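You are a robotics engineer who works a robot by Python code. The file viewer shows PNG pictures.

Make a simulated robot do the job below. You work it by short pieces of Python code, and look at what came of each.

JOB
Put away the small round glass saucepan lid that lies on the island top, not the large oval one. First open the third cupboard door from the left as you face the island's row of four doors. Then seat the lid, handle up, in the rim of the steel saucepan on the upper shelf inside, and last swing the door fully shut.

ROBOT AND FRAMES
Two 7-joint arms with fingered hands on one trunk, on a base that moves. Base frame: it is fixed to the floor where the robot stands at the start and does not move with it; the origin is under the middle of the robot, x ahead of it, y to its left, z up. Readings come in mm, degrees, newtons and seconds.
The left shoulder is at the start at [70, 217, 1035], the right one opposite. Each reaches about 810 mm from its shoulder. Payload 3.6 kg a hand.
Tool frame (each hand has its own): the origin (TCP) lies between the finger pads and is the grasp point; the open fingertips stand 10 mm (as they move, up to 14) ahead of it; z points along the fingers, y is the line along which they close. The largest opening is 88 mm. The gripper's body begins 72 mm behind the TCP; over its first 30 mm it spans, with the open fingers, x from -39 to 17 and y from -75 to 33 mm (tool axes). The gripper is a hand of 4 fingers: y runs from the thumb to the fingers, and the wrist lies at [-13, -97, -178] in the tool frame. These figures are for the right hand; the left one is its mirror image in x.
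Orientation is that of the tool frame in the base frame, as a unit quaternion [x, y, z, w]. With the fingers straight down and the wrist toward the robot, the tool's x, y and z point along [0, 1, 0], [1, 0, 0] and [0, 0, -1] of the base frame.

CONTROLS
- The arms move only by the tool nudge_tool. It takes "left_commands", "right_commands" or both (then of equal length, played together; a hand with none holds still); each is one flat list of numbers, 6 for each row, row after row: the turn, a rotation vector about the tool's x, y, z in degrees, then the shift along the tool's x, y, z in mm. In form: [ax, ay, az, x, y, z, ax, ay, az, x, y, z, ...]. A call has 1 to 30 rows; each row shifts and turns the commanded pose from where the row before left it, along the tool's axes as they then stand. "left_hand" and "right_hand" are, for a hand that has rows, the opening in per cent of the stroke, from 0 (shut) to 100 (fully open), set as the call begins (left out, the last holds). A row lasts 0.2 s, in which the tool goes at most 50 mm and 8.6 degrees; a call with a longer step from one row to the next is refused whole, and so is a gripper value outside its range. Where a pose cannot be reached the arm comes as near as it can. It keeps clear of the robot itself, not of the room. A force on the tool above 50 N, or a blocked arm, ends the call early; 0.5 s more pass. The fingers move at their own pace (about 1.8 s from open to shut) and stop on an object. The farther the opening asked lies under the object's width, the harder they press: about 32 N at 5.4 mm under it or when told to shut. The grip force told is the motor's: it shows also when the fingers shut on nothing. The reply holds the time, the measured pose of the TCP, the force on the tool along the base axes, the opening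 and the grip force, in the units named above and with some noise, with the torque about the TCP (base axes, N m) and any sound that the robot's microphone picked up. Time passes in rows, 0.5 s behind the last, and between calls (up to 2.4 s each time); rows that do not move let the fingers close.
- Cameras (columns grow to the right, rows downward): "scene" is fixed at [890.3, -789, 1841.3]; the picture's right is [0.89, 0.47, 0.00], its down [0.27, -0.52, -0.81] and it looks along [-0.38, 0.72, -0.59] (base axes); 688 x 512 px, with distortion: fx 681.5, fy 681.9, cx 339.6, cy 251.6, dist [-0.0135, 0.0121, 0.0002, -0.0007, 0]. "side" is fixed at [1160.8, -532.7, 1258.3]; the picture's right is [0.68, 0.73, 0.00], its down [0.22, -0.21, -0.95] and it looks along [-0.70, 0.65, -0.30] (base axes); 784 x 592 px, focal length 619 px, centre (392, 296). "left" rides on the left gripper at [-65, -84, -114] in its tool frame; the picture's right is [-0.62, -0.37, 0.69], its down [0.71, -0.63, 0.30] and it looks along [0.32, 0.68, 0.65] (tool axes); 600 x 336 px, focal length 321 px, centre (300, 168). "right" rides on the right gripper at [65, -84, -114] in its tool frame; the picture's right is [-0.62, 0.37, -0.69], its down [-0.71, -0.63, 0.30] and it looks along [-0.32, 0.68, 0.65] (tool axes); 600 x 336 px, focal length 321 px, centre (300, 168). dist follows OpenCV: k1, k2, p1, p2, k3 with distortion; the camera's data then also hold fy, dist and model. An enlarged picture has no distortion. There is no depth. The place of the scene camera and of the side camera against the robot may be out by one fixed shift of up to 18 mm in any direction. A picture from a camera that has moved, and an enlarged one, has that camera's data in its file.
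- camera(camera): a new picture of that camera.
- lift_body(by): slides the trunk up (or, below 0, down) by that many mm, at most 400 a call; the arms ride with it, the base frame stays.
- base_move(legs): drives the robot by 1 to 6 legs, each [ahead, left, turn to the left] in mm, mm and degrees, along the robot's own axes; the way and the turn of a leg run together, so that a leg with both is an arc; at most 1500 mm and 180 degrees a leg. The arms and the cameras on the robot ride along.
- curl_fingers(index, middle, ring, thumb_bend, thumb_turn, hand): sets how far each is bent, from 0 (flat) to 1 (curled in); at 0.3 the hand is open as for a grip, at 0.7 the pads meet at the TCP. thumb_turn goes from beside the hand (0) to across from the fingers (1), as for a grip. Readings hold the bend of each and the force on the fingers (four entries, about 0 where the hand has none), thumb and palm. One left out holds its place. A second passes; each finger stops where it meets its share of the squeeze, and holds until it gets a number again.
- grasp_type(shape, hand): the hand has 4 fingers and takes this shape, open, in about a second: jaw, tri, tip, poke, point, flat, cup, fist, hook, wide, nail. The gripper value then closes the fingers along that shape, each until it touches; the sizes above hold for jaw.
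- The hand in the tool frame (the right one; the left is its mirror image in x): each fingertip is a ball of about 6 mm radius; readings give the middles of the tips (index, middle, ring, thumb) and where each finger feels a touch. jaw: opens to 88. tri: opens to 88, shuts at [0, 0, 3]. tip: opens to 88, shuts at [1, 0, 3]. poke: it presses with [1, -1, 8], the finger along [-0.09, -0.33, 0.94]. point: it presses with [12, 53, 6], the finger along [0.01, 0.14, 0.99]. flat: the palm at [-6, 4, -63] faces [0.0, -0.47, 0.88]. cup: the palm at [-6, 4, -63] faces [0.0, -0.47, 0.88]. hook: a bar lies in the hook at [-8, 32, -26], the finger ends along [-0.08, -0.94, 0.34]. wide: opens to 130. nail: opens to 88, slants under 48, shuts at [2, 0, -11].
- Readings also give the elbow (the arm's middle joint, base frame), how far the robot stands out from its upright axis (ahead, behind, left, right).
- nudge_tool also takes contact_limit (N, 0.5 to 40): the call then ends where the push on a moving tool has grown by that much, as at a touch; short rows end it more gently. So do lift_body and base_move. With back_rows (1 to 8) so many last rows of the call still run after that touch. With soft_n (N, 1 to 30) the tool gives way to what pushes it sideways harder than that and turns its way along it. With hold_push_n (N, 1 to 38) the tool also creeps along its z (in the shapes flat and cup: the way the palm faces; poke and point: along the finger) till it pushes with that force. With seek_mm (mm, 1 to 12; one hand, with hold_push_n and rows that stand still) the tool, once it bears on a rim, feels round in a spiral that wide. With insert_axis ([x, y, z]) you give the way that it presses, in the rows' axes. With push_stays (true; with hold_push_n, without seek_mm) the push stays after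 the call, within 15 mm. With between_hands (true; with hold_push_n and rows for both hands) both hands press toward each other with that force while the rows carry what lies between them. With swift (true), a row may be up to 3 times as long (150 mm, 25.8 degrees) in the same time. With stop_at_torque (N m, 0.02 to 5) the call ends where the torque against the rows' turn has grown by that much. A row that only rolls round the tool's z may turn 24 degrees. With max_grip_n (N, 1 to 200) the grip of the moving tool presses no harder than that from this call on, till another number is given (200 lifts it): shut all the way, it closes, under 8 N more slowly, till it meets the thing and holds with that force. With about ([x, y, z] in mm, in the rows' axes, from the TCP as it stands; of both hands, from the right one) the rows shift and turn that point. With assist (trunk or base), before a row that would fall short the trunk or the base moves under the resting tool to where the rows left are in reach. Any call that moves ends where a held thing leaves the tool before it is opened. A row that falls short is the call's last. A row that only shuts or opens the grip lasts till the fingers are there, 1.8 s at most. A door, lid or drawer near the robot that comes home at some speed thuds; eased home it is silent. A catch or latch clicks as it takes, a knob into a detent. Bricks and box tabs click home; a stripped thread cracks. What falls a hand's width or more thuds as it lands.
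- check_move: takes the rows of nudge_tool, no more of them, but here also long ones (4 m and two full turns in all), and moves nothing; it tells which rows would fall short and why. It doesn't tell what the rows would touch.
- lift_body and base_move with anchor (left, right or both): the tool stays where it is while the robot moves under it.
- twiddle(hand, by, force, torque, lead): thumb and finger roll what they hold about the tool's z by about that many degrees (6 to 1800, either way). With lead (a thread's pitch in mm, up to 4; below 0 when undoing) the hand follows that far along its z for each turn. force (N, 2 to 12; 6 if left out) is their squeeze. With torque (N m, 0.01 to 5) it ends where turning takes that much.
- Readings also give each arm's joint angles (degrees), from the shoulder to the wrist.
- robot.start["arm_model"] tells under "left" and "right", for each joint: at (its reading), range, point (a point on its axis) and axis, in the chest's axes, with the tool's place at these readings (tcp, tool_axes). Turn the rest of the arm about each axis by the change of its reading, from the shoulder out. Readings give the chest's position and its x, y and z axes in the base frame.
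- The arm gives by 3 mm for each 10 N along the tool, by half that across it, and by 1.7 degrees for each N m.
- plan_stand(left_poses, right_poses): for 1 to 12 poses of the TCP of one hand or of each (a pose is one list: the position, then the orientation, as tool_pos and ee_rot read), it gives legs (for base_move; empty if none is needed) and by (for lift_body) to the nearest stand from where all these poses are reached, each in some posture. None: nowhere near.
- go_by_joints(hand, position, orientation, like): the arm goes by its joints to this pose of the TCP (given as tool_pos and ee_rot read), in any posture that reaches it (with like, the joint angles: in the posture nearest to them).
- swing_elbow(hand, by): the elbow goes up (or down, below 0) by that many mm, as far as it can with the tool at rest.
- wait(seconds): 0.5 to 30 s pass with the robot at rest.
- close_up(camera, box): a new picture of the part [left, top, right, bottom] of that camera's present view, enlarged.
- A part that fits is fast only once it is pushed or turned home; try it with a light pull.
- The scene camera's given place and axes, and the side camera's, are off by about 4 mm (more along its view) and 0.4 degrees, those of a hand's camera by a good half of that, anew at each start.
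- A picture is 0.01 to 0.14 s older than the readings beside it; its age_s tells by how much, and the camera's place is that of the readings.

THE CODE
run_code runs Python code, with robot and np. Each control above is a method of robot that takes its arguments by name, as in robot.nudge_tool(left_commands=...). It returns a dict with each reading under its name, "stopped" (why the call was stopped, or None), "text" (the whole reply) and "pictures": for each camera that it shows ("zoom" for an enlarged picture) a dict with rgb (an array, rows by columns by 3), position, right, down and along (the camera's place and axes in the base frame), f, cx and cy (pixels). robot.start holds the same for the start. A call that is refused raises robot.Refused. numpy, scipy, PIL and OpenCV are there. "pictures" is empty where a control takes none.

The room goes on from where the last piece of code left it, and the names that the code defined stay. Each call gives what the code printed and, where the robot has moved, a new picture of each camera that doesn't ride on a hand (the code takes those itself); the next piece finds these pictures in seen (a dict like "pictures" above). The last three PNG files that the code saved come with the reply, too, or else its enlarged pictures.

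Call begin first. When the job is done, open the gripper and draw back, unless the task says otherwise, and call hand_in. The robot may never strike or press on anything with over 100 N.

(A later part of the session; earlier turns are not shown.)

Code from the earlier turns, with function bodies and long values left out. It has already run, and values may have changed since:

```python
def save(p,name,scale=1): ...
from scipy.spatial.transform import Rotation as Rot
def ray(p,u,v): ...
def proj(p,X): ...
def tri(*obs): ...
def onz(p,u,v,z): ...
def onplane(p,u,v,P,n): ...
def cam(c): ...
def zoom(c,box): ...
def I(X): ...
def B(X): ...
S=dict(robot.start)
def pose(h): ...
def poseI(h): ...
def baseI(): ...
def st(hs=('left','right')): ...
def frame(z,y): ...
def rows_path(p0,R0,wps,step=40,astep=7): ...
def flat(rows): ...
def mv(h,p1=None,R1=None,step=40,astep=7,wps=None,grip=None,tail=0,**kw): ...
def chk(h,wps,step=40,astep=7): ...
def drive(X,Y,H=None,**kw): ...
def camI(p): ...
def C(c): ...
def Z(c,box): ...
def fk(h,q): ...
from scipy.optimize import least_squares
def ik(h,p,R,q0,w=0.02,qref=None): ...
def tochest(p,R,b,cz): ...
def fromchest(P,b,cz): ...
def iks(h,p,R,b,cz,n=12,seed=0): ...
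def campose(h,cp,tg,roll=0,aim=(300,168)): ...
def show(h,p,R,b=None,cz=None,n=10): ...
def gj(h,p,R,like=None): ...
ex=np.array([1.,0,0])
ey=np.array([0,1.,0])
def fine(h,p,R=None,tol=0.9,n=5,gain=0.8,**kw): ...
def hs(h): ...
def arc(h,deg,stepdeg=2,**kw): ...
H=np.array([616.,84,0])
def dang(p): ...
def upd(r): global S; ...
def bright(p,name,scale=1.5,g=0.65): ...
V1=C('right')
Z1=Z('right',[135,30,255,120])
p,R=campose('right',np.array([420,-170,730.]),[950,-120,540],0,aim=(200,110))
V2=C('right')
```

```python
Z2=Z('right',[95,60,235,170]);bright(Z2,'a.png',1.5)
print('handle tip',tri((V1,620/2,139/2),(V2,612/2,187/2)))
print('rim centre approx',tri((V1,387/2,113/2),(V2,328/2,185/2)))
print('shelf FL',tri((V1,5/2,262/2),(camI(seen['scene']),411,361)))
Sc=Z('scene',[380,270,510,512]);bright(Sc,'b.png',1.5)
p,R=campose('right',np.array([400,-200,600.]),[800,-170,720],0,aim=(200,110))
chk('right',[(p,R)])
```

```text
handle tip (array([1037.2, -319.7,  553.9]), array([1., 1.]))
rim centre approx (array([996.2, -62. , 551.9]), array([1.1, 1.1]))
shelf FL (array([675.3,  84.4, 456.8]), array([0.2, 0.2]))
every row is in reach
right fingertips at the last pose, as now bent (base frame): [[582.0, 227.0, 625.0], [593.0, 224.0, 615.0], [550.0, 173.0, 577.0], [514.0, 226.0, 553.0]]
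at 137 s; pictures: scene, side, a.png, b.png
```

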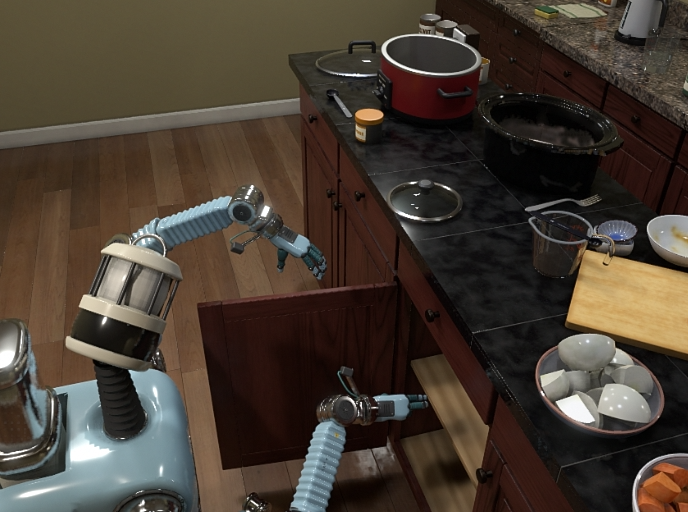

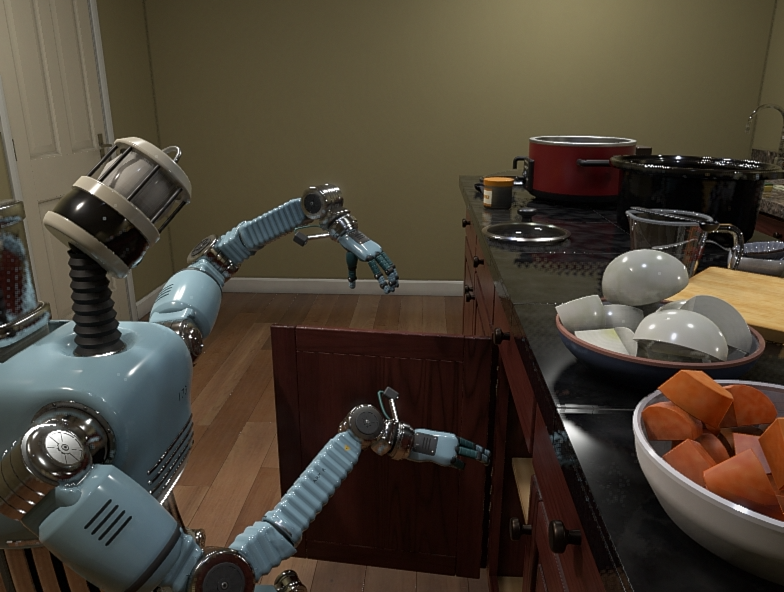

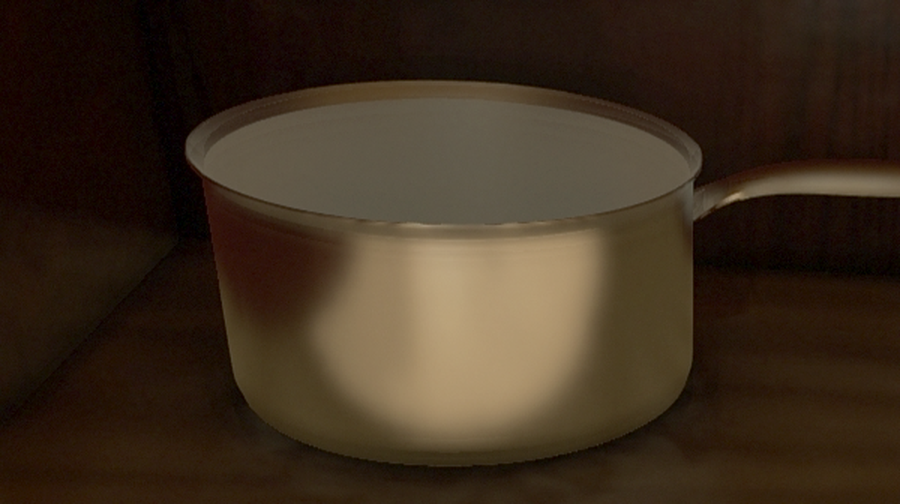

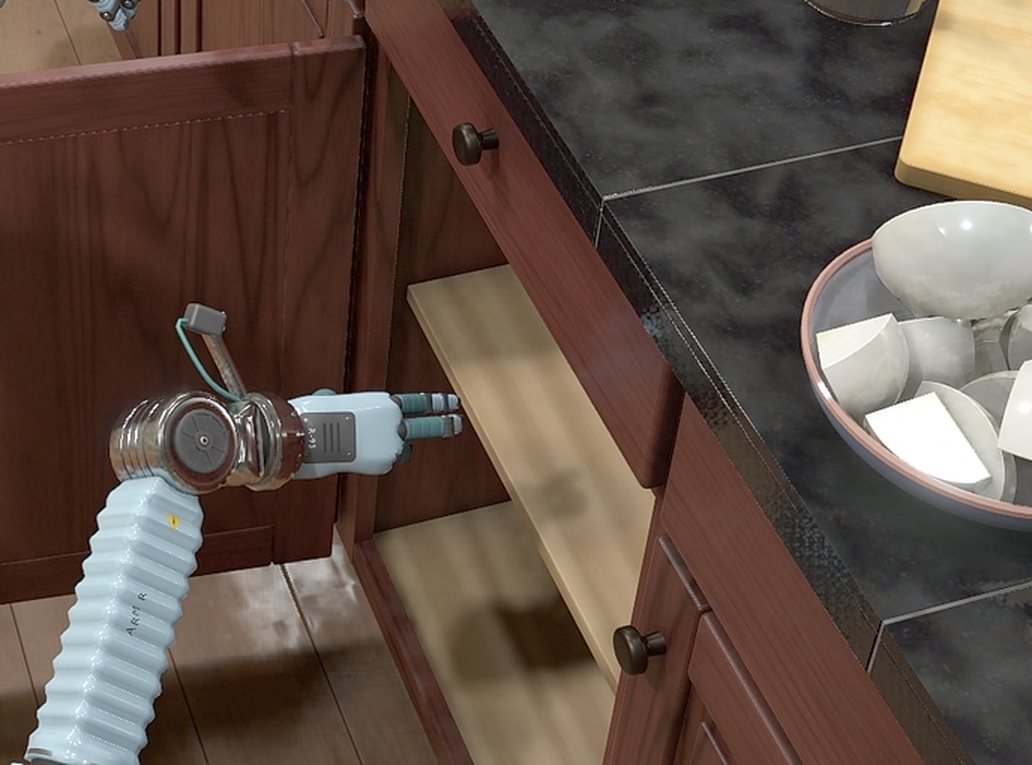

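```python
mv('right',p,R);st(['right'])
V3=C('right');bright(V3,'a.png',2,0.5)
def circ(c,r,n=720):
    t=np.linspace(0,2*np.pi,n,endpoint=False); return np.c_[c[0]+r*np.cos(t),c[1]+r*np.sin(t),np.full(n,c[2])]
def projN(p,X):
    d=X-p['position']; w=d@p['along']; return np.c_[p['cx']+p['f']*(d@p['right'])/w,p['cy']+p['f']*(d@p['down'])/w]
def curve_res(uv,pts):
    out=[]
    for q in pts:
        dd=np.linalg.norm(uv-q,axis=1); i=dd.argmin(); t=uv[(i+1)%len(uv)]-uv[i-1]; t/=np.linalg.norm(t)
        e=q-uv[i]; out.append(e[0]*t[1]-e[1]*t[0] if dd[i]<3 else np.sign(e[0]*t[1]-e[1]*t[0])*dd[i])
    return out
def fitcirc(obs,x0,fixr=None,fixz=None):
    def f(x):
        c=[x[0],x[1],x[2] if fixz is None else fixz]; r=x[3] if fixr is None else fixr
        return np.concatenate([np.array(curve_res(projN(p,circ(c,r,1440)),np.array(pts,float)))*np.linalg.norm(np.array(c)-p['position'])/p['f'] for p,pts in obs])
    s=least_squares(f,x0,diff_step=1e-4); return s.x,s.fun
o1=np.array([(201,137),(240,120),(340,114),(450,118),(560,131),(640,149),(677,168),(640,184),(560,190),(450,187),(350,177),(260,161)])/1.5
o2=np.array([(185,150),(215,117),(300,90),(430,80),(560,90),(660,118),(703,160),(670,196),(580,218),(460,226),(330,217),(230,191)])/1.5
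x,f=fitcirc([(Z1,o1),(Z2,o2)],[996,-62,552,92]);print(x,f)
print(fitcirc([(Z2,o2)],[996,-62,552,92],fixr=x[3])[0],fitcirc([(Z1,o1)],[996,-62,552,92],fixr=x[3])[0])
PAN=x
```

```text
t 138.4 stopped None base [ -93.9 -297.2    0.3] chest z 789.5 out [689.0, 319.0, 547.0, 372.0]
  right p [ 551.6 -223.3  586.6] z [0.82, 0.54, -0.2] y [0.51, -0.53, 0.68] F [-0.1  0.3  0.5] w 87.7 g 0.1 elb [ 148.8 -518.6  574.6] q [35.6, 5.6, -58.5, 73.2, -78.0, -47.0, 151.8]
[993.8 -66.7 553.4  88.8] [-0.  -0.2 -0.8 -1.  -0.5  0.4  0.6 -0.4 -0.9 -0.9 -0.5 -0.   0.5  0.5 -0.7 -0.9 -0.9 -0.1  0.5 -0.7  0.   0.1 -0.2 -0. ]
[993.8 -66.9 553.5  92. ] [993.2 -66.8 553.4  92. ]
at 138 s; pictures: scene, side, a.png
```

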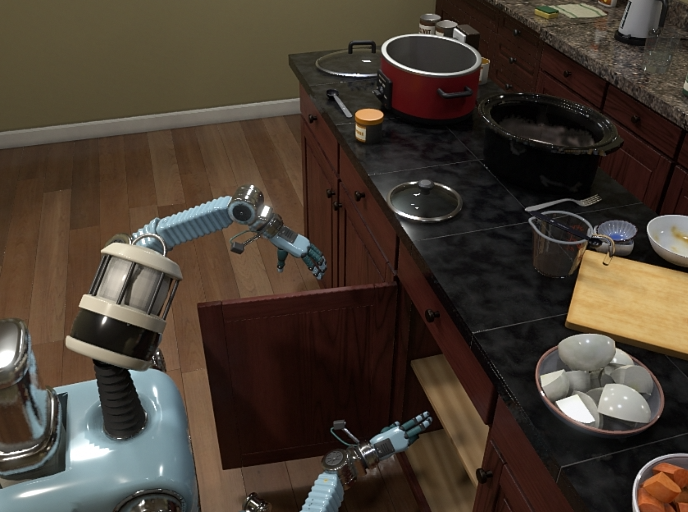

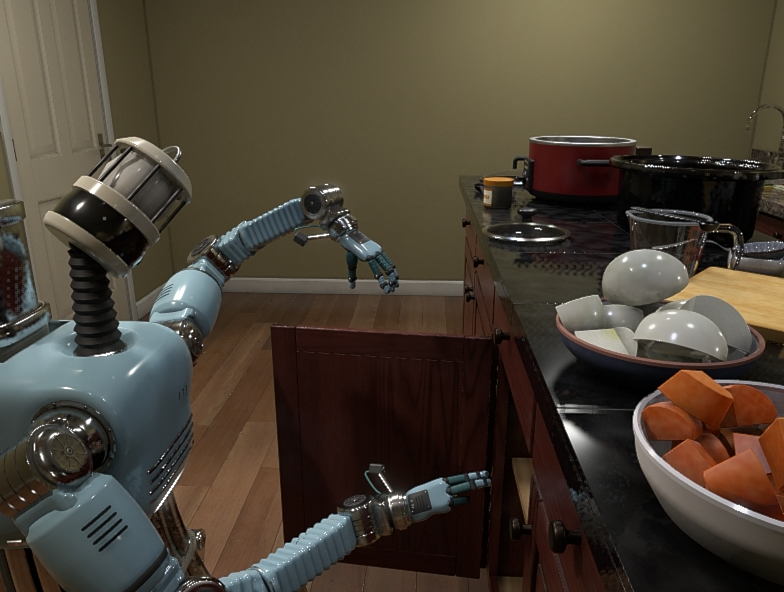

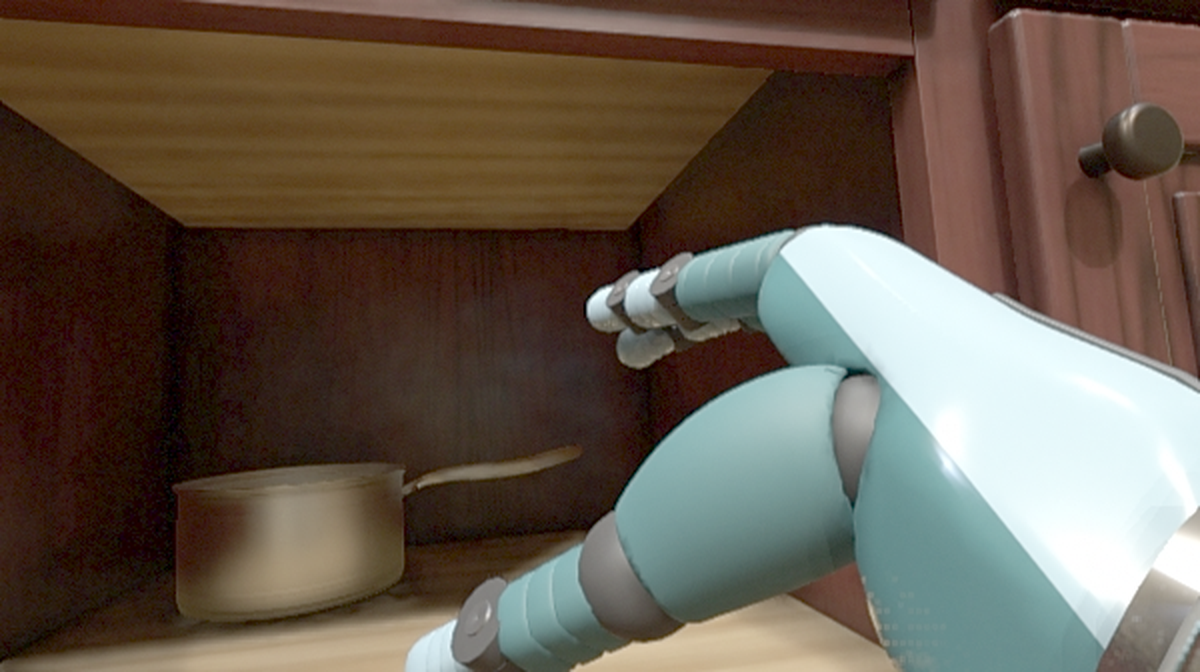

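```python
print('rail front lower edge',[onplane(V3,u/2,v/2,[634,0,0],ex) for u,v in[(913,56),(500,27),(200,4)]])
print('rail back lower edge',[onplane(V3,u/2,v/2,[653,0,0],ex) for u,v in[(888,76),(500,51),(100,24)]])
print('ceil back L',onplane(V3,186/2,227/2,[0,84,0],ey),'back R',onplane(V3,630/2,229/2,[0,-418,0],ey))
print('ceil L',onplane(V3,0,103/2,[0,84,0],ey),'R',onplane(V3,775/2,71/2,[0,-418,0],ey))
print('shelf back',onz(V2,225/2,228/2,455),onz(V2,665/2,245/2,455))
print('shelf left',onz(V2,105/2,335/2,455),onz(V2,0,440/2,455),'right',onz(V2,735/2,345/2,455))
print('shelf front',onz(V2,0,567/2,455),onz(V2,580/2,538/2,455),onz(V1,640/2,377/2,455),onz(V1,5/2,262/2,455))
print('right stile',onplane(V1,700/2,5/2,[653,0,0],ex),onplane(V3,890/2,100/2,[653,0,0],ex))
print('left stile',onplane(Sc,372/1.5,400/1.5,[634,0,0],ex),onplane(Sc,386/1.5,400/1.5,[653,0,0],ex))
print(tri((V1,620/2,139/2),(V2,612/2,187/2),(V3,581/2,451/2)))
print('pan rim L/R in V3',onplane(V3,173/2,489/2,PAN[:3],ex),onplane(V3,405/2,467/2,PAN[:3],ex))
```

```text
rail front lower edge [array([ 634. , -403.6,  745.1]), array([ 634. , -219.5,  744.3]), array([ 634. , -115.4,  744.6])]
rail back lower edge [array([ 653. , -405. ,  745.9]), array([ 653. , -220.8,  745.6]), array([653. , -75.8, 745.8])]
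ceil back L [1164.7   84.   816. ] back R [1157.7 -418.   814.6]
ceil L [869.6  84.  813.5] R [ 777.8 -418.   817.2]
shelf back [1131.4   71.   455. ] [1147.9 -424.2  455. ]
shelf left [898.5  85.7 455. ] [773.5  87.2 455. ] right [ 898.7 -422.1  455. ]
shelf front [676.8  36.8 455. ] [ 676.3 -241.7  455. ] [ 677.  -399.9  455. ] [678.6  88.5 455. ]
right stile [ 653.  -403.2  675.4] [ 653.  -404.7  733.8]
left stile [634.   51.9 355.6] [653.   63.3 337.6]
(array([1039.6, -319.4,  553.1]), array([0.7, 1.6, 1. ]))
pan rim L/R in V3 [993.8  27.9 548.9] [ 993.8 -152.9  552.9]
at 138 s; pictures: none, as the robot has not moved
```

```python
import time
BOX={'rail':([614,-430,745],[653,95,940]),'ceil':([634,-430,815],[1200,95,940]),'stileR':([614,-1200,0],[653,-404,940]),'stileL':([614,63,0],[653,1400,940]),
'wallR':([634,-1200,0],[1200,-420,940]),'wallL':([634,85,0],[1200,1400,940]),'shelf':([676,-420,436],[1200,85,455]),'floor':([634,-420,0],[1200,85,135]),
'top':([586,-1200,935],[1500,1400,982]),'k4':([588,-486,672],[614,-453,705]),'d3':([588,-186,835],[614,-153,868]),'d4':([588,-703,835],[614,-670,868]),'back':([1160,-430,0],[1200,95,940])}
DOOR=95.5
def dist_all(P):
    P=np.atleast_2d(P);o={}
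    for k,(a,b) in BOX.items(): o[k]=np.linalg.norm(np.maximum(0,np.maximum(np.array(a)-P,P-np.array(b))),axis=1).min()
    Q=(P-H)@Rot.from_euler('z',-DOOR,degrees=True).as_matrix()
    o['door']=np.linalg.norm(np.maximum(0,np.maximum(np.array([0,-500,105])-Q,Q-np.array([20,0,755]))),axis=1).min()
    return o
def seg(a,b,n=15): return np.linspace(a,b,n)
def clear(h,q,b,cz,pr=True):
    p,R,pts,_=fk(h,q); sg=1 if h=='right' else -1
    parts={'upper':(seg(pts[1],pts[3]),58),'fore':(seg(pts[3],pts[5]),44),'wrist':(pts[5:6],52),'hand':(seg(pts[6],p+R@[-10*sg,-10,-70]),42),'cam':([p+R@[65*sg,-84,-114]],25),
           'fing':(np.array([p+R@[x*sg,y,z] for x in(-23,8) for y in(-50,50) for z in(3,-45)]),9)}
    out=[]
    for n,(P,r) in parts.items():
        d=dist_all(fromchest(P,b,cz)); k=min(d,key=d.get); out.append((round(d[k]-r),n,k))
    out.sort()
    if pr: print('   clear',h,out[:4])
    return out
def clr(h): return clear(h,S[h+'_joint angles'],baseI(),S['chest position'][2])
def RL(a,psi):
    a=np.radians(a);s=np.radians(psi)
    return frame([np.cos(a)*np.cos(s),np.cos(a)*np.sin(s),-np.sin(a)],[np.sin(a)*np.cos(s),np.sin(a)*np.sin(s),np.cos(a)])
for bb,cz in(([190,-480,-12],570),([210,-450,-10],540)):
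  for p,R in(([880,-97,615],RL(40,15)),([940,-81,625],RL(52,15)),([994,-66,615],RL(65,15))):
    print(bb,cz,p);o=iks('left',p,R,bb,cz,6)
    for q,m,e in o[:3]: print('   q',q,round(m),e); clear('left',q,bb,cz)
  p,R=campose('right',np.array([440,-350,620.]),[994,-66,570],0,aim=(200,110));print('R',p)
  for q,m,e in iks('right',p,R,bb,cz,6)[:3]: print('   q',q,round(m),e); clear('right',q,bb,cz)
```

```text
[190, -480, -12] 570 [880, -97, 615]
   q [ 26.1  58.    9.  104.   17.9 -54.9  33.4] 40 [439.8 -68.3 454.2]
   clear left [(43, 'wrist', 'rail'), (51, 'fore', 'rail'), (84, 'hand', 'rail'), (90, 'upper', 'door')]
   q [ 29.8  46.6  13.6 104.   14.9 -57.8  21.7] 40 [ 460.7 -104.8  423.3]
   clear left [(43, 'wrist', 'rail'), (51, 'fore', 'rail'), (84, 'hand', 'rail'), (111, 'fing', 'shelf')]
   q [  38.9   87.8  -23.7  104.  -158.    45.7 -114.7] 6 [395.2 -18.9 569.3]
   clear left [(43, 'wrist', 'rail'), (46, 'upper', 'door'), (51, 'fore', 'rail'), (84, 'hand', 'rail')]
[190, -480, -12] 570 [940, -81, 625]
   q [ 56.4  47.3  -3.7  78.8  20.8 -63.1  14.6] 52 [ 515.6 -120.2  489.5]
   clear left [(55, 'fore', 'rail'), (58, 'wrist', 'ceil'), (82, 'hand', 'ceil'), (106, 'upper', 'shelf')]
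   q [  79.6   70.3  -52.5   78.8 -140.4   51.8 -142.7] 24 [470.1 -58.7 566.7]
   clear left [(37, 'fore', 'rail'), (58, 'wrist', 'ceil'), (78, 'upper', 'door'), (82, 'hand', 'ceil')]
   q [131.9  -5.6 120.5  78.8 121.8  29.3  94.7] 17 [ 515.3 -329.   745. ]
   clear left [(-27, 'fore', 'rail'), (41, 'upper', 'rail'), (58, 'wrist', 'ceil'), (82, 'hand', 'ceil')]
[190, -480, -12] 570 [994, -66, 615]
   q [ 84.7  34.1  -4.6  39.   10.6 -62.2  -1.3] 37 [ 562.9 -180.5  577.7]
   clear left [(28, 'wrist', 'ceil'), (36, 'fore', 'ceil'), (64, 'hand', 'ceil'), (107, 'cam', 'ceil')]
   q [112.8   9.3  99.1  39.   94.3  42.9 148. ] 24 [ 563.  -262.5  669.8]
   clear left [(8, 'fore', 'rail'), (28, 'wrist', 'ceil'), (33, 'upper', 'rail'), (64, 'hand', 'ceil')]
   q [ 105.4   50.8  -81.3   39.  -116.4   50.4 -162.7] 9 [ 529.6 -129.3  626.9]
   clear left [(26, 'fore', 'rail'), (28, 'wrist', 'ceil'), (64, 'hand', 'ceil'), (87, 'upper', 'rail')]
R [ 577.1 -319.3  553.8]
   q [ 167.   -14.  -116.5  124.    30.1  -51.5 -154.9] 3 [ 302.6 -631.7  823.1]
   clear right [(18, 'fing', 'stileR'), (36, 'hand', 'stileR'), (137, 'wrist', 'k4'), (145, 'fore', 'k4')]
   q [ 14.  -20.  -62.  124.  -23.5 -68.2  63.5] 3 [ 310.4 -606.   329.1]
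   clear right [(18, 'fing', 'stileR'), (36, 'hand', 'stileR'), (137, 'wrist', 'k4'), (145, 'fore', 'k4')]
[210, -450, -10] 540 [880, -97, 615]
   q [ 37.   46.8   5.9 107.9  13.4 -65.   25.5] 36 [486.  -70.8 407.8]
   clear left [(43, 'wrist', 'rail'), (51, 'fore', 'rail'), (84, 'hand', 'rail'), (89, 'upper', 'door')]
   q [   0.8  127.6   -3.1  107.9 -155.3   38.4  -73.6] 9 [381.4 -35.6 708.1]
   clear left [(32, 'fore', 'rail'), (43, 'wrist', 'rail'), (64, 'upper', 'door'), (84, 'hand', 'rail')]
[210, -450, -10] 540 [940, -81, 625]
   q [ 61.   42.9  -6.6  83.1  17.6 -70.   16.3] 45 [539.6 -98.4 466. ]
   clear left [(58, 'wrist', 'ceil'), (60, 'fore', 'rail'), (79, 'upper', 'shelf'), (82, 'hand', 'ceil')]
   q [  86.1   67.1  -56.1   83.1 -141.2   58.5 -140.2] 23 [488.3 -28.8 547.4]
   clear left [(43, 'fore', 'rail'), (47, 'upper', 'door'), (58, 'wrist', 'ceil'), (82, 'hand', 'ceil')]
   q [132.  -15.7 116.1  83.1 117.9  32.1 105.1] 7 [ 516.7 -334.   714. ]
   clear left [(-9, 'fore', 'rail'), (44, 'upper', 'rail'), (58, 'wrist', 'ceil'), (82, 'hand', 'ceil')]
[210, -450, -10] 540 [994, -66, 615]
   q [ 83.9  31.   -7.1  47.5   9.9 -69.4   3.2] 45 [ 578.3 -152.7  543.3]
   clear left [(28, 'wrist', 'ceil'), (36, 'fore', 'ceil'), (64, 'hand', 'ceil'), (74, 'upper', 'shelf')]
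   q [114.8  -0.7  95.8  47.5  96.3  46.4 148.2] 22 [ 570.3 -267.   653.7]
   clear left [(19, 'fore', 'rail'), (28, 'wrist', 'ceil'), (43, 'upper', 'rail'), (64, 'hand', 'ceil')]
   q [106.1  -0.2  77.5  47.5 113.5  53.6 150.7] 21 [ 581.9 -267.2  623.1]
   clear left [(28, 'wrist', 'ceil'), (36, 'fore', 'ceil'), (64, 'hand', 'ceil'), (68, 'upper', 'rail')]
R [ 577.1 -319.3  553.8]
   q [ 18.9 -18.  -59.9 132.7 -20.9 -78.2  63.4] 5 [ 355.6 -584.9  302.8]
   clear right [(18, 'fing', 'stileR'), (36, 'hand', 'stileR'), (137, 'wrist', 'k4'), (145, 'fore', 'k4')]
   q [ 167.    -0.8 -115.1  132.7   33.2  -52.1 -163.2] 3 [ 319.6 -659.   806.9]
   clear right [(18, 'fing', 'stileR'), (36, 'hand', 'stileR'), (137, 'wrist', 'k4'), (144, 'fore', 'k4')]
at 138 s; pictures: none, as the robot has not moved
```

```python
BB=[195,-475,-12];CZ=560
rs=np.random.RandomState(1);res=[]
def selfd(h,q):
    p,R,pts,_=fk(h,q); sg=1 if h=='right' else -1
    P=np.vstack([seg(pts[3],pts[5],6),seg(pts[6],p,4),[p+R@[65*sg,-84,-114]]])
    d=np.linalg.norm(np.maximum(0,np.maximum(np.array([-160,-170,-600])-P,P-np.array([140,170,120]))),axis=1).min()
    return d-45
t0=time.time()
while time.time()-t0<50:
    cp=np.array([rs.uniform(380,560),rs.uniform(-520,-330),rs.uniform(540,720)])
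    # sight line to the pan's right edge must pass the right stile
    t=(653-cp[0])/(994-cp[0]); 
    if cp[1]+t*(-170-cp[1])<-395: continue
    aim=(rs.uniform(70,330),rs.uniform(50,100)) if rs.rand()<.6 else (rs.uniform(70,220),rs.uniform(50,230))
    roll=rs.uniform(-150,60)
    p,R=campose('right',cp,[994,-66,570],roll,aim=aim)
    if min(dist_all(p).values())<45: continue
    pc,Rc=tochest(p,R,BB,CZ)
    q,e,m=ik('right',pc,Rc,np.array([50,20,-60,110,0,-50,40.]))
    if e>2: continue
    c=clear('right',q,BB,CZ,False)[0][0]; sdist=selfd('right',q)
    res.append((min(m*2,c,sdist),m,c,sdist,cp,aim,roll,q,p,R))
res.sort(key=lambda r:-r[0]);print(len(res))
for r in res[:8]: print(np.round(r[:4]),r[4],np.round(r[5]),round(r[6]),r[7],r[8],fromchest(fk('right',r[7])[2][3],BB,CZ))
```

```text
157
[26. 13. 26. 38.] [ 424.6 -470.2  675. ] [85. 75.] -105 [ 90.4   8.7 -50.3 131.   25.7 -82.7   4. ] [ 557.6 -428.3  743.5] [ 485.4 -778.8  580.7]
[25. 14. 25. 26.] [ 419.4 -438.5  692.9] [313.  68.] -20 [ 65.5   5.3 -47.4 130.1  48.3 -85.6  70.8] [ 526.9 -382.   595.9] [ 472.9 -760.4  462.8]
[23. 11. 45. 30.] [ 429.  -406.2  697.2] [319.  84.] 6 [ 43.9 -11.7 -50.1 128.7  25.2 -81.5  79.8] [ 523.1 -321.3  607.3] [ 428.8 -666.7  380.8]
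[22. 14. 22. 22.] [ 416.1 -419.4  701. ] [296.  95.] -81 [  92.5   -2.9  -49.7  113.    50.5 -100.7   23.7] [ 563.8 -399.7  656.9] [ 494.4 -723.9  590.7]
[18.  9. 54. 62.] [ 537.8 -350.   555.3] [114.  94.] -129 [ 65.7 -13.8 -68.3 105.3 -14.4 -59.9 -21.7] [ 646.5 -287.3  646.8] [ 476.1 -662.2  461.9]
[18.  9. 20. 58.] [ 460.6 -485.   689.2] [316.  79.] 34 [ 33.6  -1.1 -43.9 135.2  35.5 -65.3  94.2] [ 529.  -365.3  617.7] [ 390.4 -712.2  341. ]
[16.  8. 38. 21.] [ 501.3 -373.7  563.5] [205.  90.] -147 [ 75.6 -14.8 -72.4 108.2  -6.7 -80.2 -32.6] [ 621.4 -306.7  635.8] [ 487.8 -659.3  503.5]
[15.  8. 41. 47.] [ 491.4 -332.8  545.9] [155. 139.] -96 [ 53.7 -15.3 -65.8 111.2 -16.7 -66.4  -0.4] [ 629.6 -300.9  609.3] [ 451.  -650.3  415.7]
at 138 s; pictures: none, as the robot has not moved
```

```python
drive(-250,-475,-12);st()
b=baseI();cz=S['chest position'][2]
for q in([10,50,-20,100,0,-20,60],[0,45,-10,110,0,0,60],[0,50,0,100,0,0,60],[-10,50,0,110,0,0,60]):
    p,R,pts,_=fk('right',q);print(q,p,pts[3],pts[5],p+R@[65,-84,-114],selfd('right',q))
pc,Rc=tochest([880,-97,615],RL(40,15),BB,CZ)
pA=fromchest(pc,b,cz);RA=Rot.from_euler('z',b[2],degrees=True).as_matrix()@Rc
print(pA);chk('left',[(pA,RA)]);
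qA=ik('left',pc,Rc,np.array([26,58,9,104,18,-55,33.]))[0]
for X in range(-250,200,40): print(X,clear('left',qA,[X,-475,-12],CZ,False)[:2])
```

```text
t 143.2 stopped None base [-251.6 -475.4  -11.9] chest z 791.2 out [688.0, 330.0, 547.0, 373.0]
  left p [ 258.  -253.8  882.2] z [0.19, 0.03, -0.98] y [0.66, -0.75, 0.11] F [0.1 0.2 0.4] w 87.7 g 0.1 elb [-75.5 -31.6 894.8] q [8.5, 108.9, 25.3, 104.6, 120.7, -71.9, -14.9]
  right p [ 398.8 -536.1  586.9] z [0.91, 0.36, -0.2] y [0.39, -0.63, 0.68] F [-0.2 -1.2  0.8] w 87.7 g 0.0 elb [ -58.8 -744.9  573. ] q [35.6, 5.5, -58.4, 73.3, -77.9, -47.1, 151.6]
[10, 50, -20, 100, 0, -20, 60] [ 628.1 -298.3 -259.3] [ 129.2 -423.1 -178.2] [ 439.7 -331.2 -191.5] [ 486.7 -246.1 -219.8] 195.30245169726564
[0, 45, -10, 110, 0, 0, 60] [ 588.4 -221.1 -179.1] [  98.7 -409.6 -199.6] [ 407.2 -312.5 -179.3] [ 432.7 -214.5 -178.4] 171.92141981942441
[0, 50, 0, 100, 0, 0, 60] [ 620.  -364.4 -165.2] [  99.1 -429.6 -178.2] [ 422.  -408.7 -160.6] [ 470.7 -320.2 -168.8] 211.47973180364414
[-10, 50, 0, 110, 0, 0, 60] [ 575.2 -295.8 -198.4] [  67.7 -429.6 -180.5] [ 385.5 -366.  -182.4] [ 421.4 -271.8 -192.2] 195.48470382152558
[432.9 -96.5 846.2]
every row is in reach
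left fingertips at the last pose, as now bent (base frame): [[399.0, 259.0, 883.0], [387.0, 267.0, 883.0], [374.0, 272.0, 885.0], [361.0, 206.0, 807.0]]
-250 [(135, 'fing', 'door'), (147, 'hand', 'door')]
-210 [(131, 'fing', 'rail'), (143, 'hand', 'door')]
-170 [(104, 'fing', 'rail'), (140, 'hand', 'door')]
-130 [(77, 'fing', 'rail'), (109, 'hand', 'rail')]
-90 [(57, 'fing', 'rail'), (80, 'hand', 'rail')]
-50 [(54, 'fing', 'rail'), (59, 'hand', 'rail')]
-10 [(51, 'hand', 'rail'), (55, 'fing', 'rail')]
30 [(51, 'hand', 'rail'), (74, 'fing', 'rail')]
70 [(51, 'hand', 'rail'), (53, 'wrist', 'rail')]
110 [(39, 'wrist', 'rail'), (47, 'fore', 'rail')]
150 [(38, 'wrist', 'rail'), (46, 'fore', 'rail')]
190 [(42, 'wrist', 'rail'), (50, 'fore', 'rail')]
at 143 s; pictures: scene, side
```

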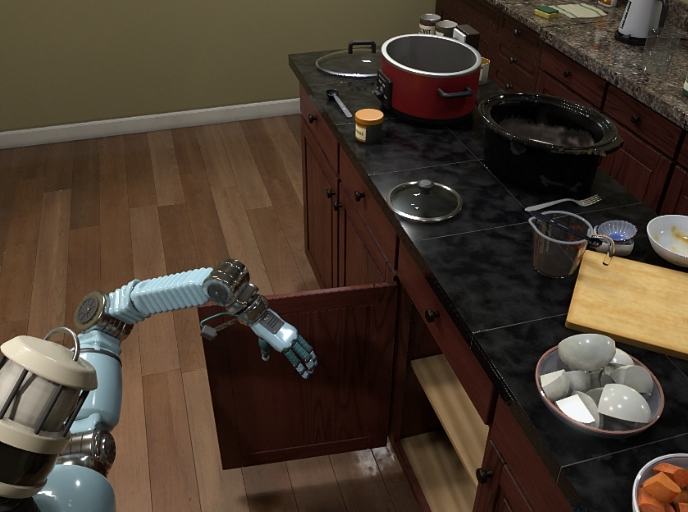

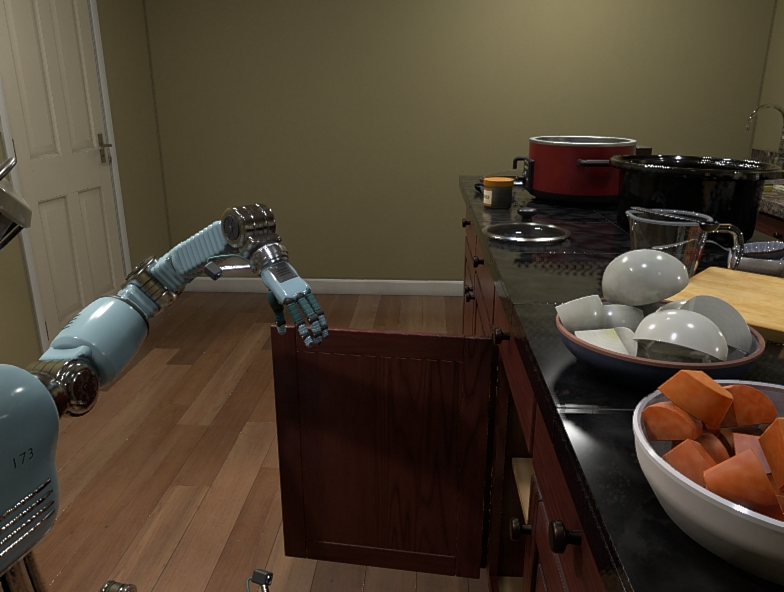

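```python
for q in([0,45,45,90,0,0,0],[0,40,55,95,0,0,0],[0,40,55,95,0,0,40]):
    p,R,pts,_=fk('right',q);print(q,p,pts[3],pts[5],p+R@[65,-84,-114]);clear('right',q,BB,CZ)
qP=[0,40,55,95,0,0,0]
p,R,_,_=fk('right',qP)
Rb=Rot.from_euler('z',b[2],degrees=True).as_matrix()
try: gj('right',fromchest(p,b,cz),Rb@R,qP)
except robot.Refused as e: print(e)
mv('left',pA,RA);st();clr('left');clear('right',S['right_joint angles'],BB,CZ)
```

```text
[0, 45, 45, 90, 0, 0, 0] [ 469.3 -724.8   32.2] [  90.5 -427.8 -181.4] [ 318.7 -609.9  -40.6] [ 415.1 -620.4  -70. ]
   clear right [(93, 'fing', 'stileR'), (110, 'hand', 'stileR'), (117, 'cam', 'stileR'), (182, 'wrist', 'stileR')]
[0, 40, 55, 95, 0, 0, 0] [ 398.7 -746.8   65.5] [  86.6 -413.7 -197. ] [ 272.5 -617.7  -27. ] [ 371.  -636.6  -41.1]
   clear right [(163, 'cam', 'stileR'), (168, 'fing', 'stileR'), (177, 'hand', 'stileR'), (229, 'wrist', 'stileR')]
[0, 40, 55, 95, 0, 0, 40] [ 411.2 -729.3   70.3] [  86.6 -413.7 -197. ] [ 272.5 -617.7  -27. ] [ 368.2 -597.4   -0.6]
   clear right [(158, 'cam', 'stileR'), (158, 'fing', 'stileR'), (180, 'hand', 'stileR'), (229, 'wrist', 'stileR')]
t 150.8 stopped None base [-251.6 -475.4  -11.9] chest z 792.2 out [634.0, 330.0, 560.0, 765.0]
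  left p [434.3 -94.5 848.2] z [0.74, 0.2, -0.64] y [0.62, 0.17, 0.77] F [ 0.3 -0.3  1.4] w 87.7 g 0.1 elb [-22.7 -42.4 714.5] q [24.8, 68.8, 4.4, 104.4, 20.8, -53.1, 43.5]
  right p [  -16.5 -1288.3   857.1] z [0.29, -0.96, 0.04] y [0.34, 0.14, 0.93] F [0.1 0.4 1.3] w 87.7 g 0.1 elb [-253.6 -898.7  593. ] q [-0.3, 39.3, 55.2, 96.0, -11.2, -0.5, 10.9]
   clear left [(118, 'fing', 'top'), (143, 'fore', 'door'), (144, 'upper', 'door'), (176, 'hand', 'top')]
   clear right [(164, 'cam', 'stileR'), (168, 'fing', 'stileR'), (177, 'hand', 'stileR'), (229, 'wrist', 'stileR')]
at 151 s; pictures: scene, side
```

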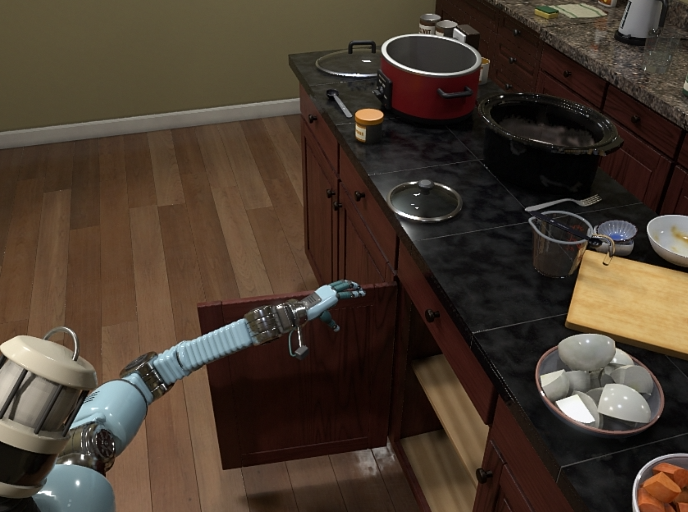

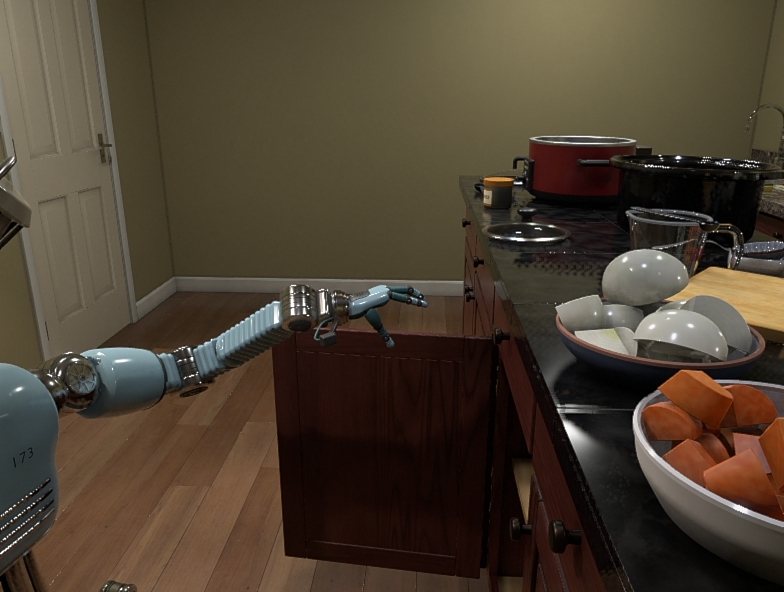

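```python
save(C('right'),'a.png',1.5)
upd(robot.grasp_type(shape='tri',hand='left'))
upd(robot.lift_body(by=CZ-S['chest position'][2]))
upd(robot.swing_elbow(hand='left',by=-40));st();clr('left')
drive(-30,-475,None);st(['left']);clr('left')
W1=C('left');bright(W1,'b.png',2)
```

```text
t 156.1 stopped None base [-251.6 -475.4  -11.9] chest z 558.9 out [635.0, 330.0, 547.0, 765.0]
  left p [434.1 -94.5 615.8] z [0.74, 0.2, -0.64] y [0.62, 0.17, 0.77] F [ 0.4 -0.1 -0.5] w 86.4 g 0.1 elb [  0.6 -73.8 440.4] q [28.6, 55.8, 9.7, 104.2, 17.9, -57.0, 30.1]
  right p [  -15.2 -1288.    625.1] z [0.29, -0.96, 0.04] y [0.34, 0.14, 0.93] F [-0.2 -0.6  0.5] w 87.7 g 0.0 elb [-249.1 -903.3  363. ] q [-0.1, 39.6, 55.2, 95.9, -7.5, -0.6, 7.3]
   clear left [(130, 'fing', 'door'), (143, 'hand', 'door'), (156, 'upper', 'door'), (161, 'fore', 'door')]
t 159.4 stopped None base [ -24.4 -480.3  -11.9] chest z 558.9 out [635.0, 323.0, 547.0, 765.0]
  left p [660.1 -96.  616.3] z [0.74, 0.2, -0.64] y [0.62, 0.17, 0.77] F [ 0.4 -0.1  0.1] w 86.4 g 0.1 elb [228.  -76.2 442.3] q [28.6, 55.8, 9.7, 104.3, 17.9, -57.0, 30.2]
   clear left [(51, 'hand', 'rail'), (53, 'fing', 'rail'), (116, 'cam', 'rail'), (117, 'upper', 'door')]
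at 159 s; pictures: scene, side, a.png, b.png
```

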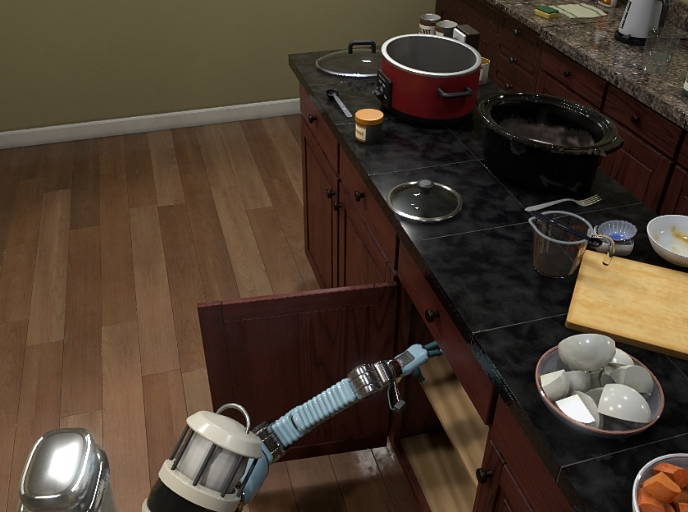

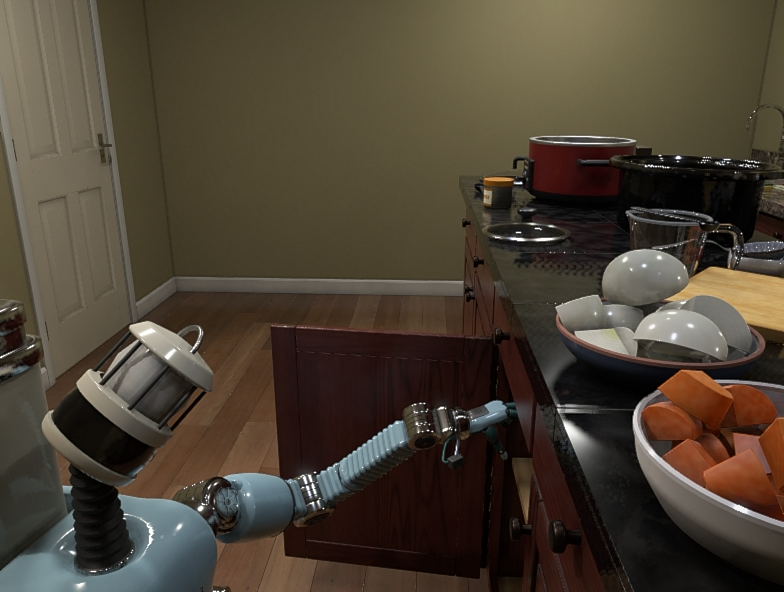

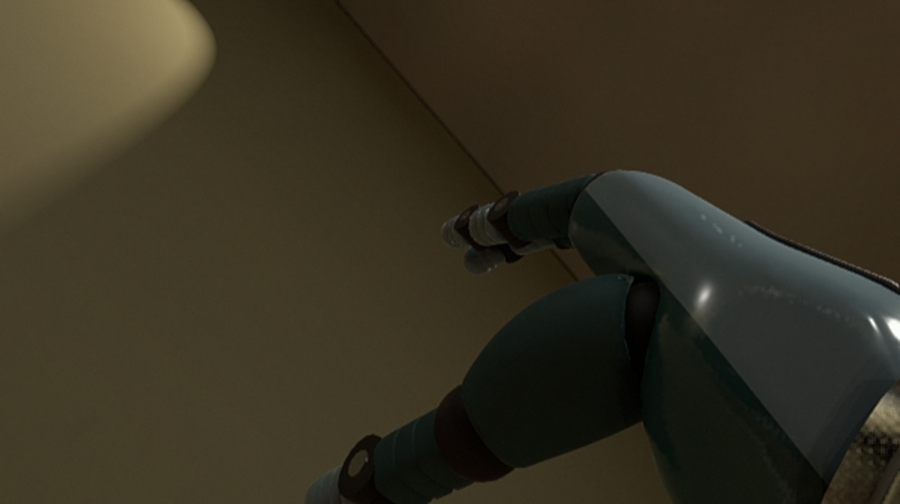

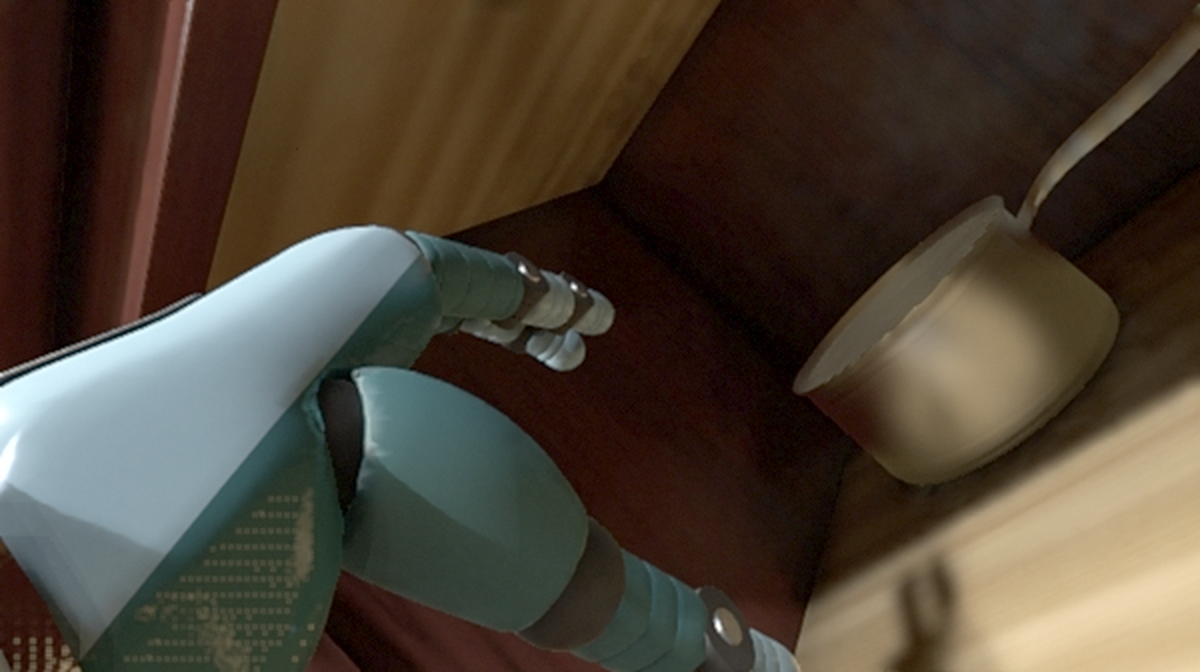

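```python
ZW1=Z('left',[380,80,580,250])
upd(robot.nudge_tool(left_commands=[0]*6,left_hand=40))
r=drive(100,-475,None,contact_limit=8);st(['left']);clr('left')
W2=C('left');bright(W2,'a.png',2)
if not r['stopped']:
    r=drive(195,-475,None,contact_limit=8);st(['left']);clr('left')
    W3=C('left');bright(W3,'b.png',2)
```

```text
t 164.9 stopped None base [  96.9 -473.7  -12.1] chest z 559.6 out [620.0, 326.0, 546.0, 765.0]
  left p [783.7 -90.2 614.9] z [0.74, 0.2, -0.64] y [0.62, 0.17, 0.77] F [-0.6 -0.2  0. ] w 34.1 g 0.1 elb [356.1 -68.6 440.8] q [28.6, 55.8, 9.7, 104.3, 17.8, -57.0, 30.2]
   clear left [(41, 'wrist', 'rail'), (49, 'fore', 'rail'), (50, 'hand', 'rail'), (96, 'cam', 'rail')]
t 167.5 stopped None base [ 193.9 -470.5  -12.2] chest z 559.5 out [621.0, 323.0, 546.0, 765.0]
  left p [882.  -89.7 615.7] z [0.74, 0.2, -0.64] y [0.62, 0.17, 0.77] F [ 0.   0.  -0.2] w 34.1 g 0.0 elb [453.5 -69.3 438.2] q [28.6, 55.8, 9.7, 104.3, 17.8, -57.1, 30.2]
   clear left [(44, 'wrist', 'rail'), (52, 'fore', 'rail'), (85, 'hand', 'rail'), (88, 'upper', 'door')]
at 167 s; pictures: scene, side, a.png, b.png
```

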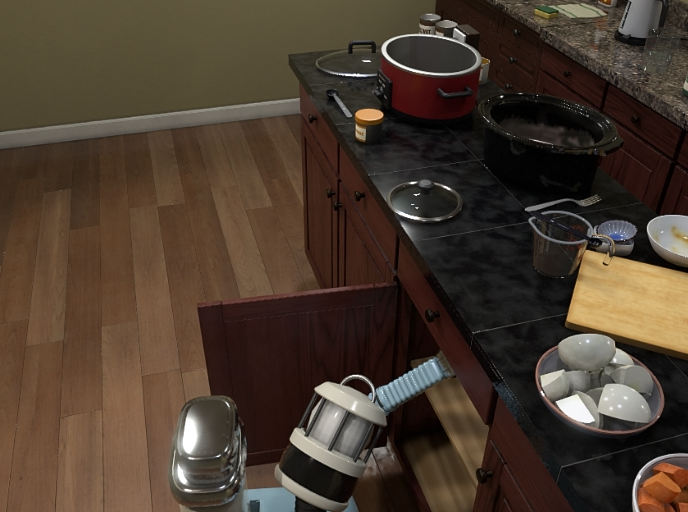

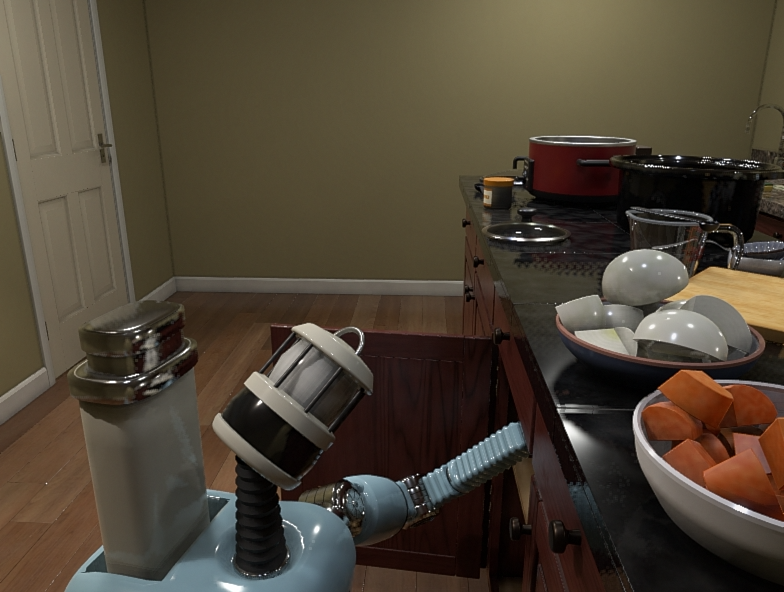

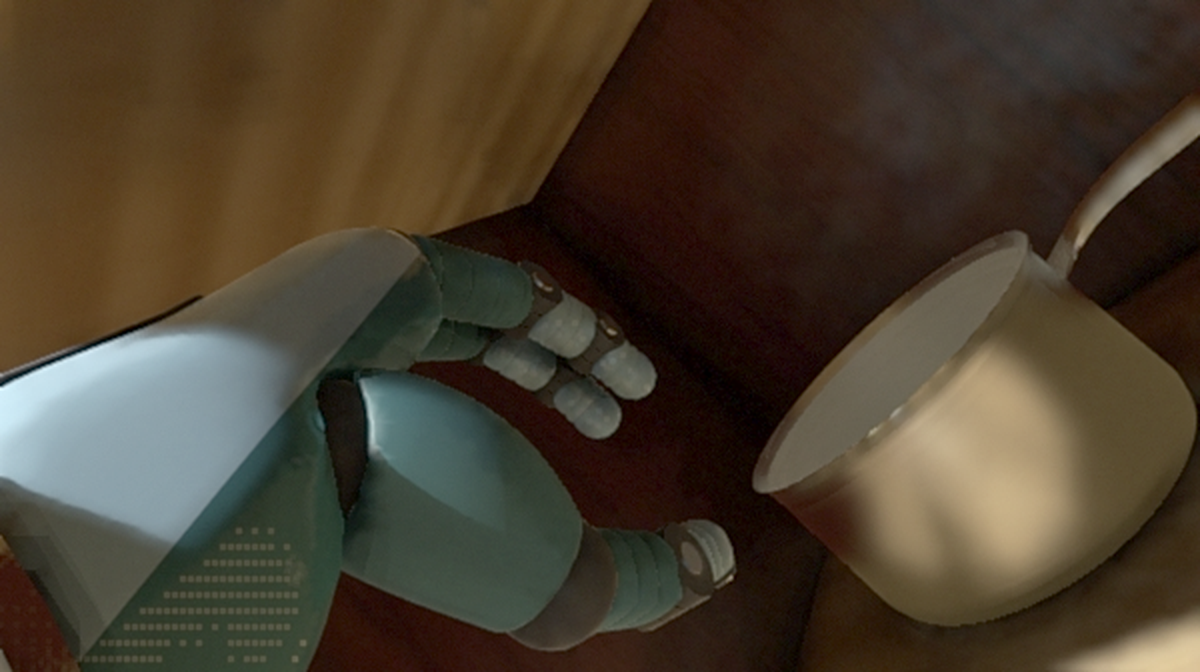

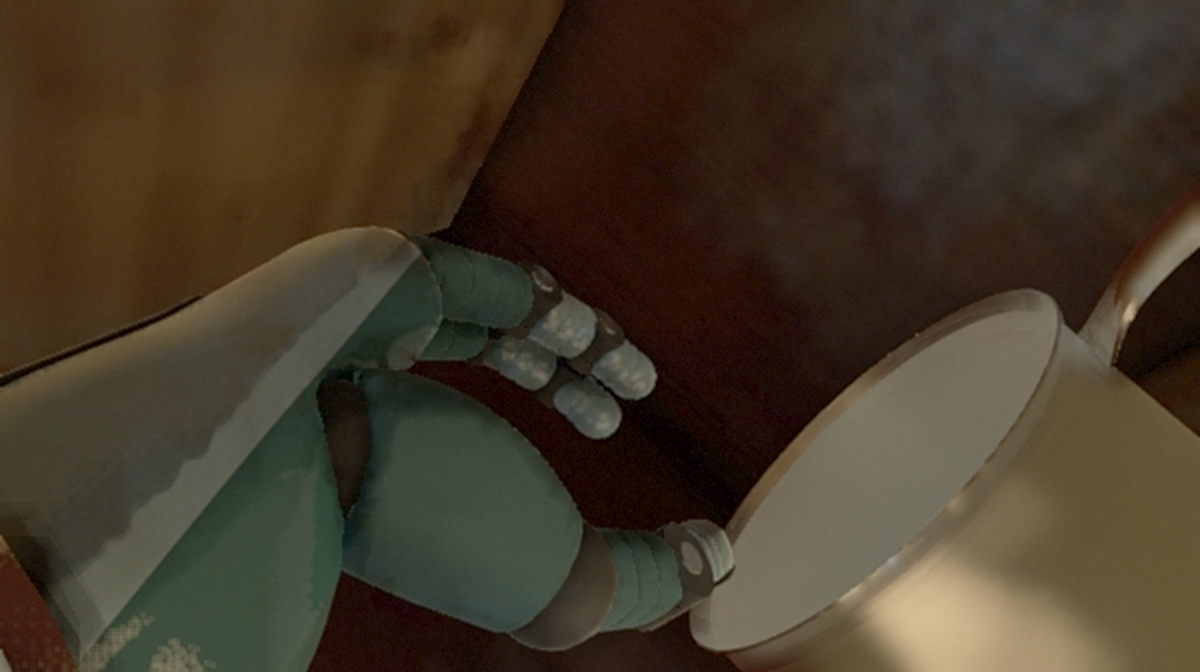

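```python
ZW3=Z('left',[330,130,600,336])
r=mv('left',[940,-81,622],RL(52,15),step=15,astep=3,contact_limit=8);st(['left']);c=clr('left')
W4=C('left');bright(W4,'a.png',2)
if not r['stopped'] and c[0][0]>25:
    r=mv('left',[970,-73,615],RL(60,15),step=15,astep=3,contact_limit=8);st(['left']);c=clr('left')
if not r['stopped'] and c[0][0]>20:
    r=mv('left',[994,-66,608],RL(66,15),step=15,astep=3,contact_limit=8);st(['left']);c=clr('left')
W5=C('left');bright(W5,'b.png',2)
```

```text
t 170.2 stopped None base [ 193.7 -470.4  -12.2] chest z 559.5 out [679.0, 323.0, 570.0, 765.0]
  left p [940.7 -82.  621.9] z [0.6, 0.16, -0.78] y [0.76, 0.2, 0.62] F [-0.6 -1.1 -0.2] w 34.1 g 0.1 elb [516.7 -98.7 490.4] q [57.7, 51.0, -8.9, 80.5, 23.0, -63.5, 19.1]
   clear left [(57, 'fore', 'rail'), (60, 'wrist', 'ceil'), (84, 'hand', 'ceil'), (106, 'upper', 'shelf')]
t 171.9 stopped None base [ 193.8 -470.5  -12.2] chest z 559.5 out [707.0, 323.0, 588.0, 765.0]
  left p [969.1 -71.1 615.5] z [0.48, 0.13, -0.87] y [0.84, 0.23, 0.5] F [-0.2  0.5  0.5] w 34.1 g 0.0 elb [ 542.  -127.2  525.6] q [72.1, 45.3, -14.6, 62.4, 23.7, -66.4, 11.2]
   clear left [(40, 'wrist', 'ceil'), (48, 'fore', 'ceil'), (72, 'hand', 'ceil'), (92, 'upper', 'shelf')]
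t 173.5 stopped None base [ 193.8 -470.5  -12.2] chest z 559.5 out [733.0, 323.0, 598.0, 765.0]
  left p [994.2 -69.7 607.7] z [0.39, 0.11, -0.91] y [0.88, 0.24, 0.4] F [-0.1 -0.4  0.6] w 34.1 g 0.0 elb [ 561.8 -161.1  568.6] q [85.7, 38.8, -18.8, 41.1, 21.4, -63.9, 4.6]
   clear left [(31, 'wrist', 'ceil'), (39, 'fore', 'ceil'), (68, 'hand', 'ceil'), (105, 'upper', 'shelf')]
at 173 s; pictures: scene, side, a.png, b.png
```

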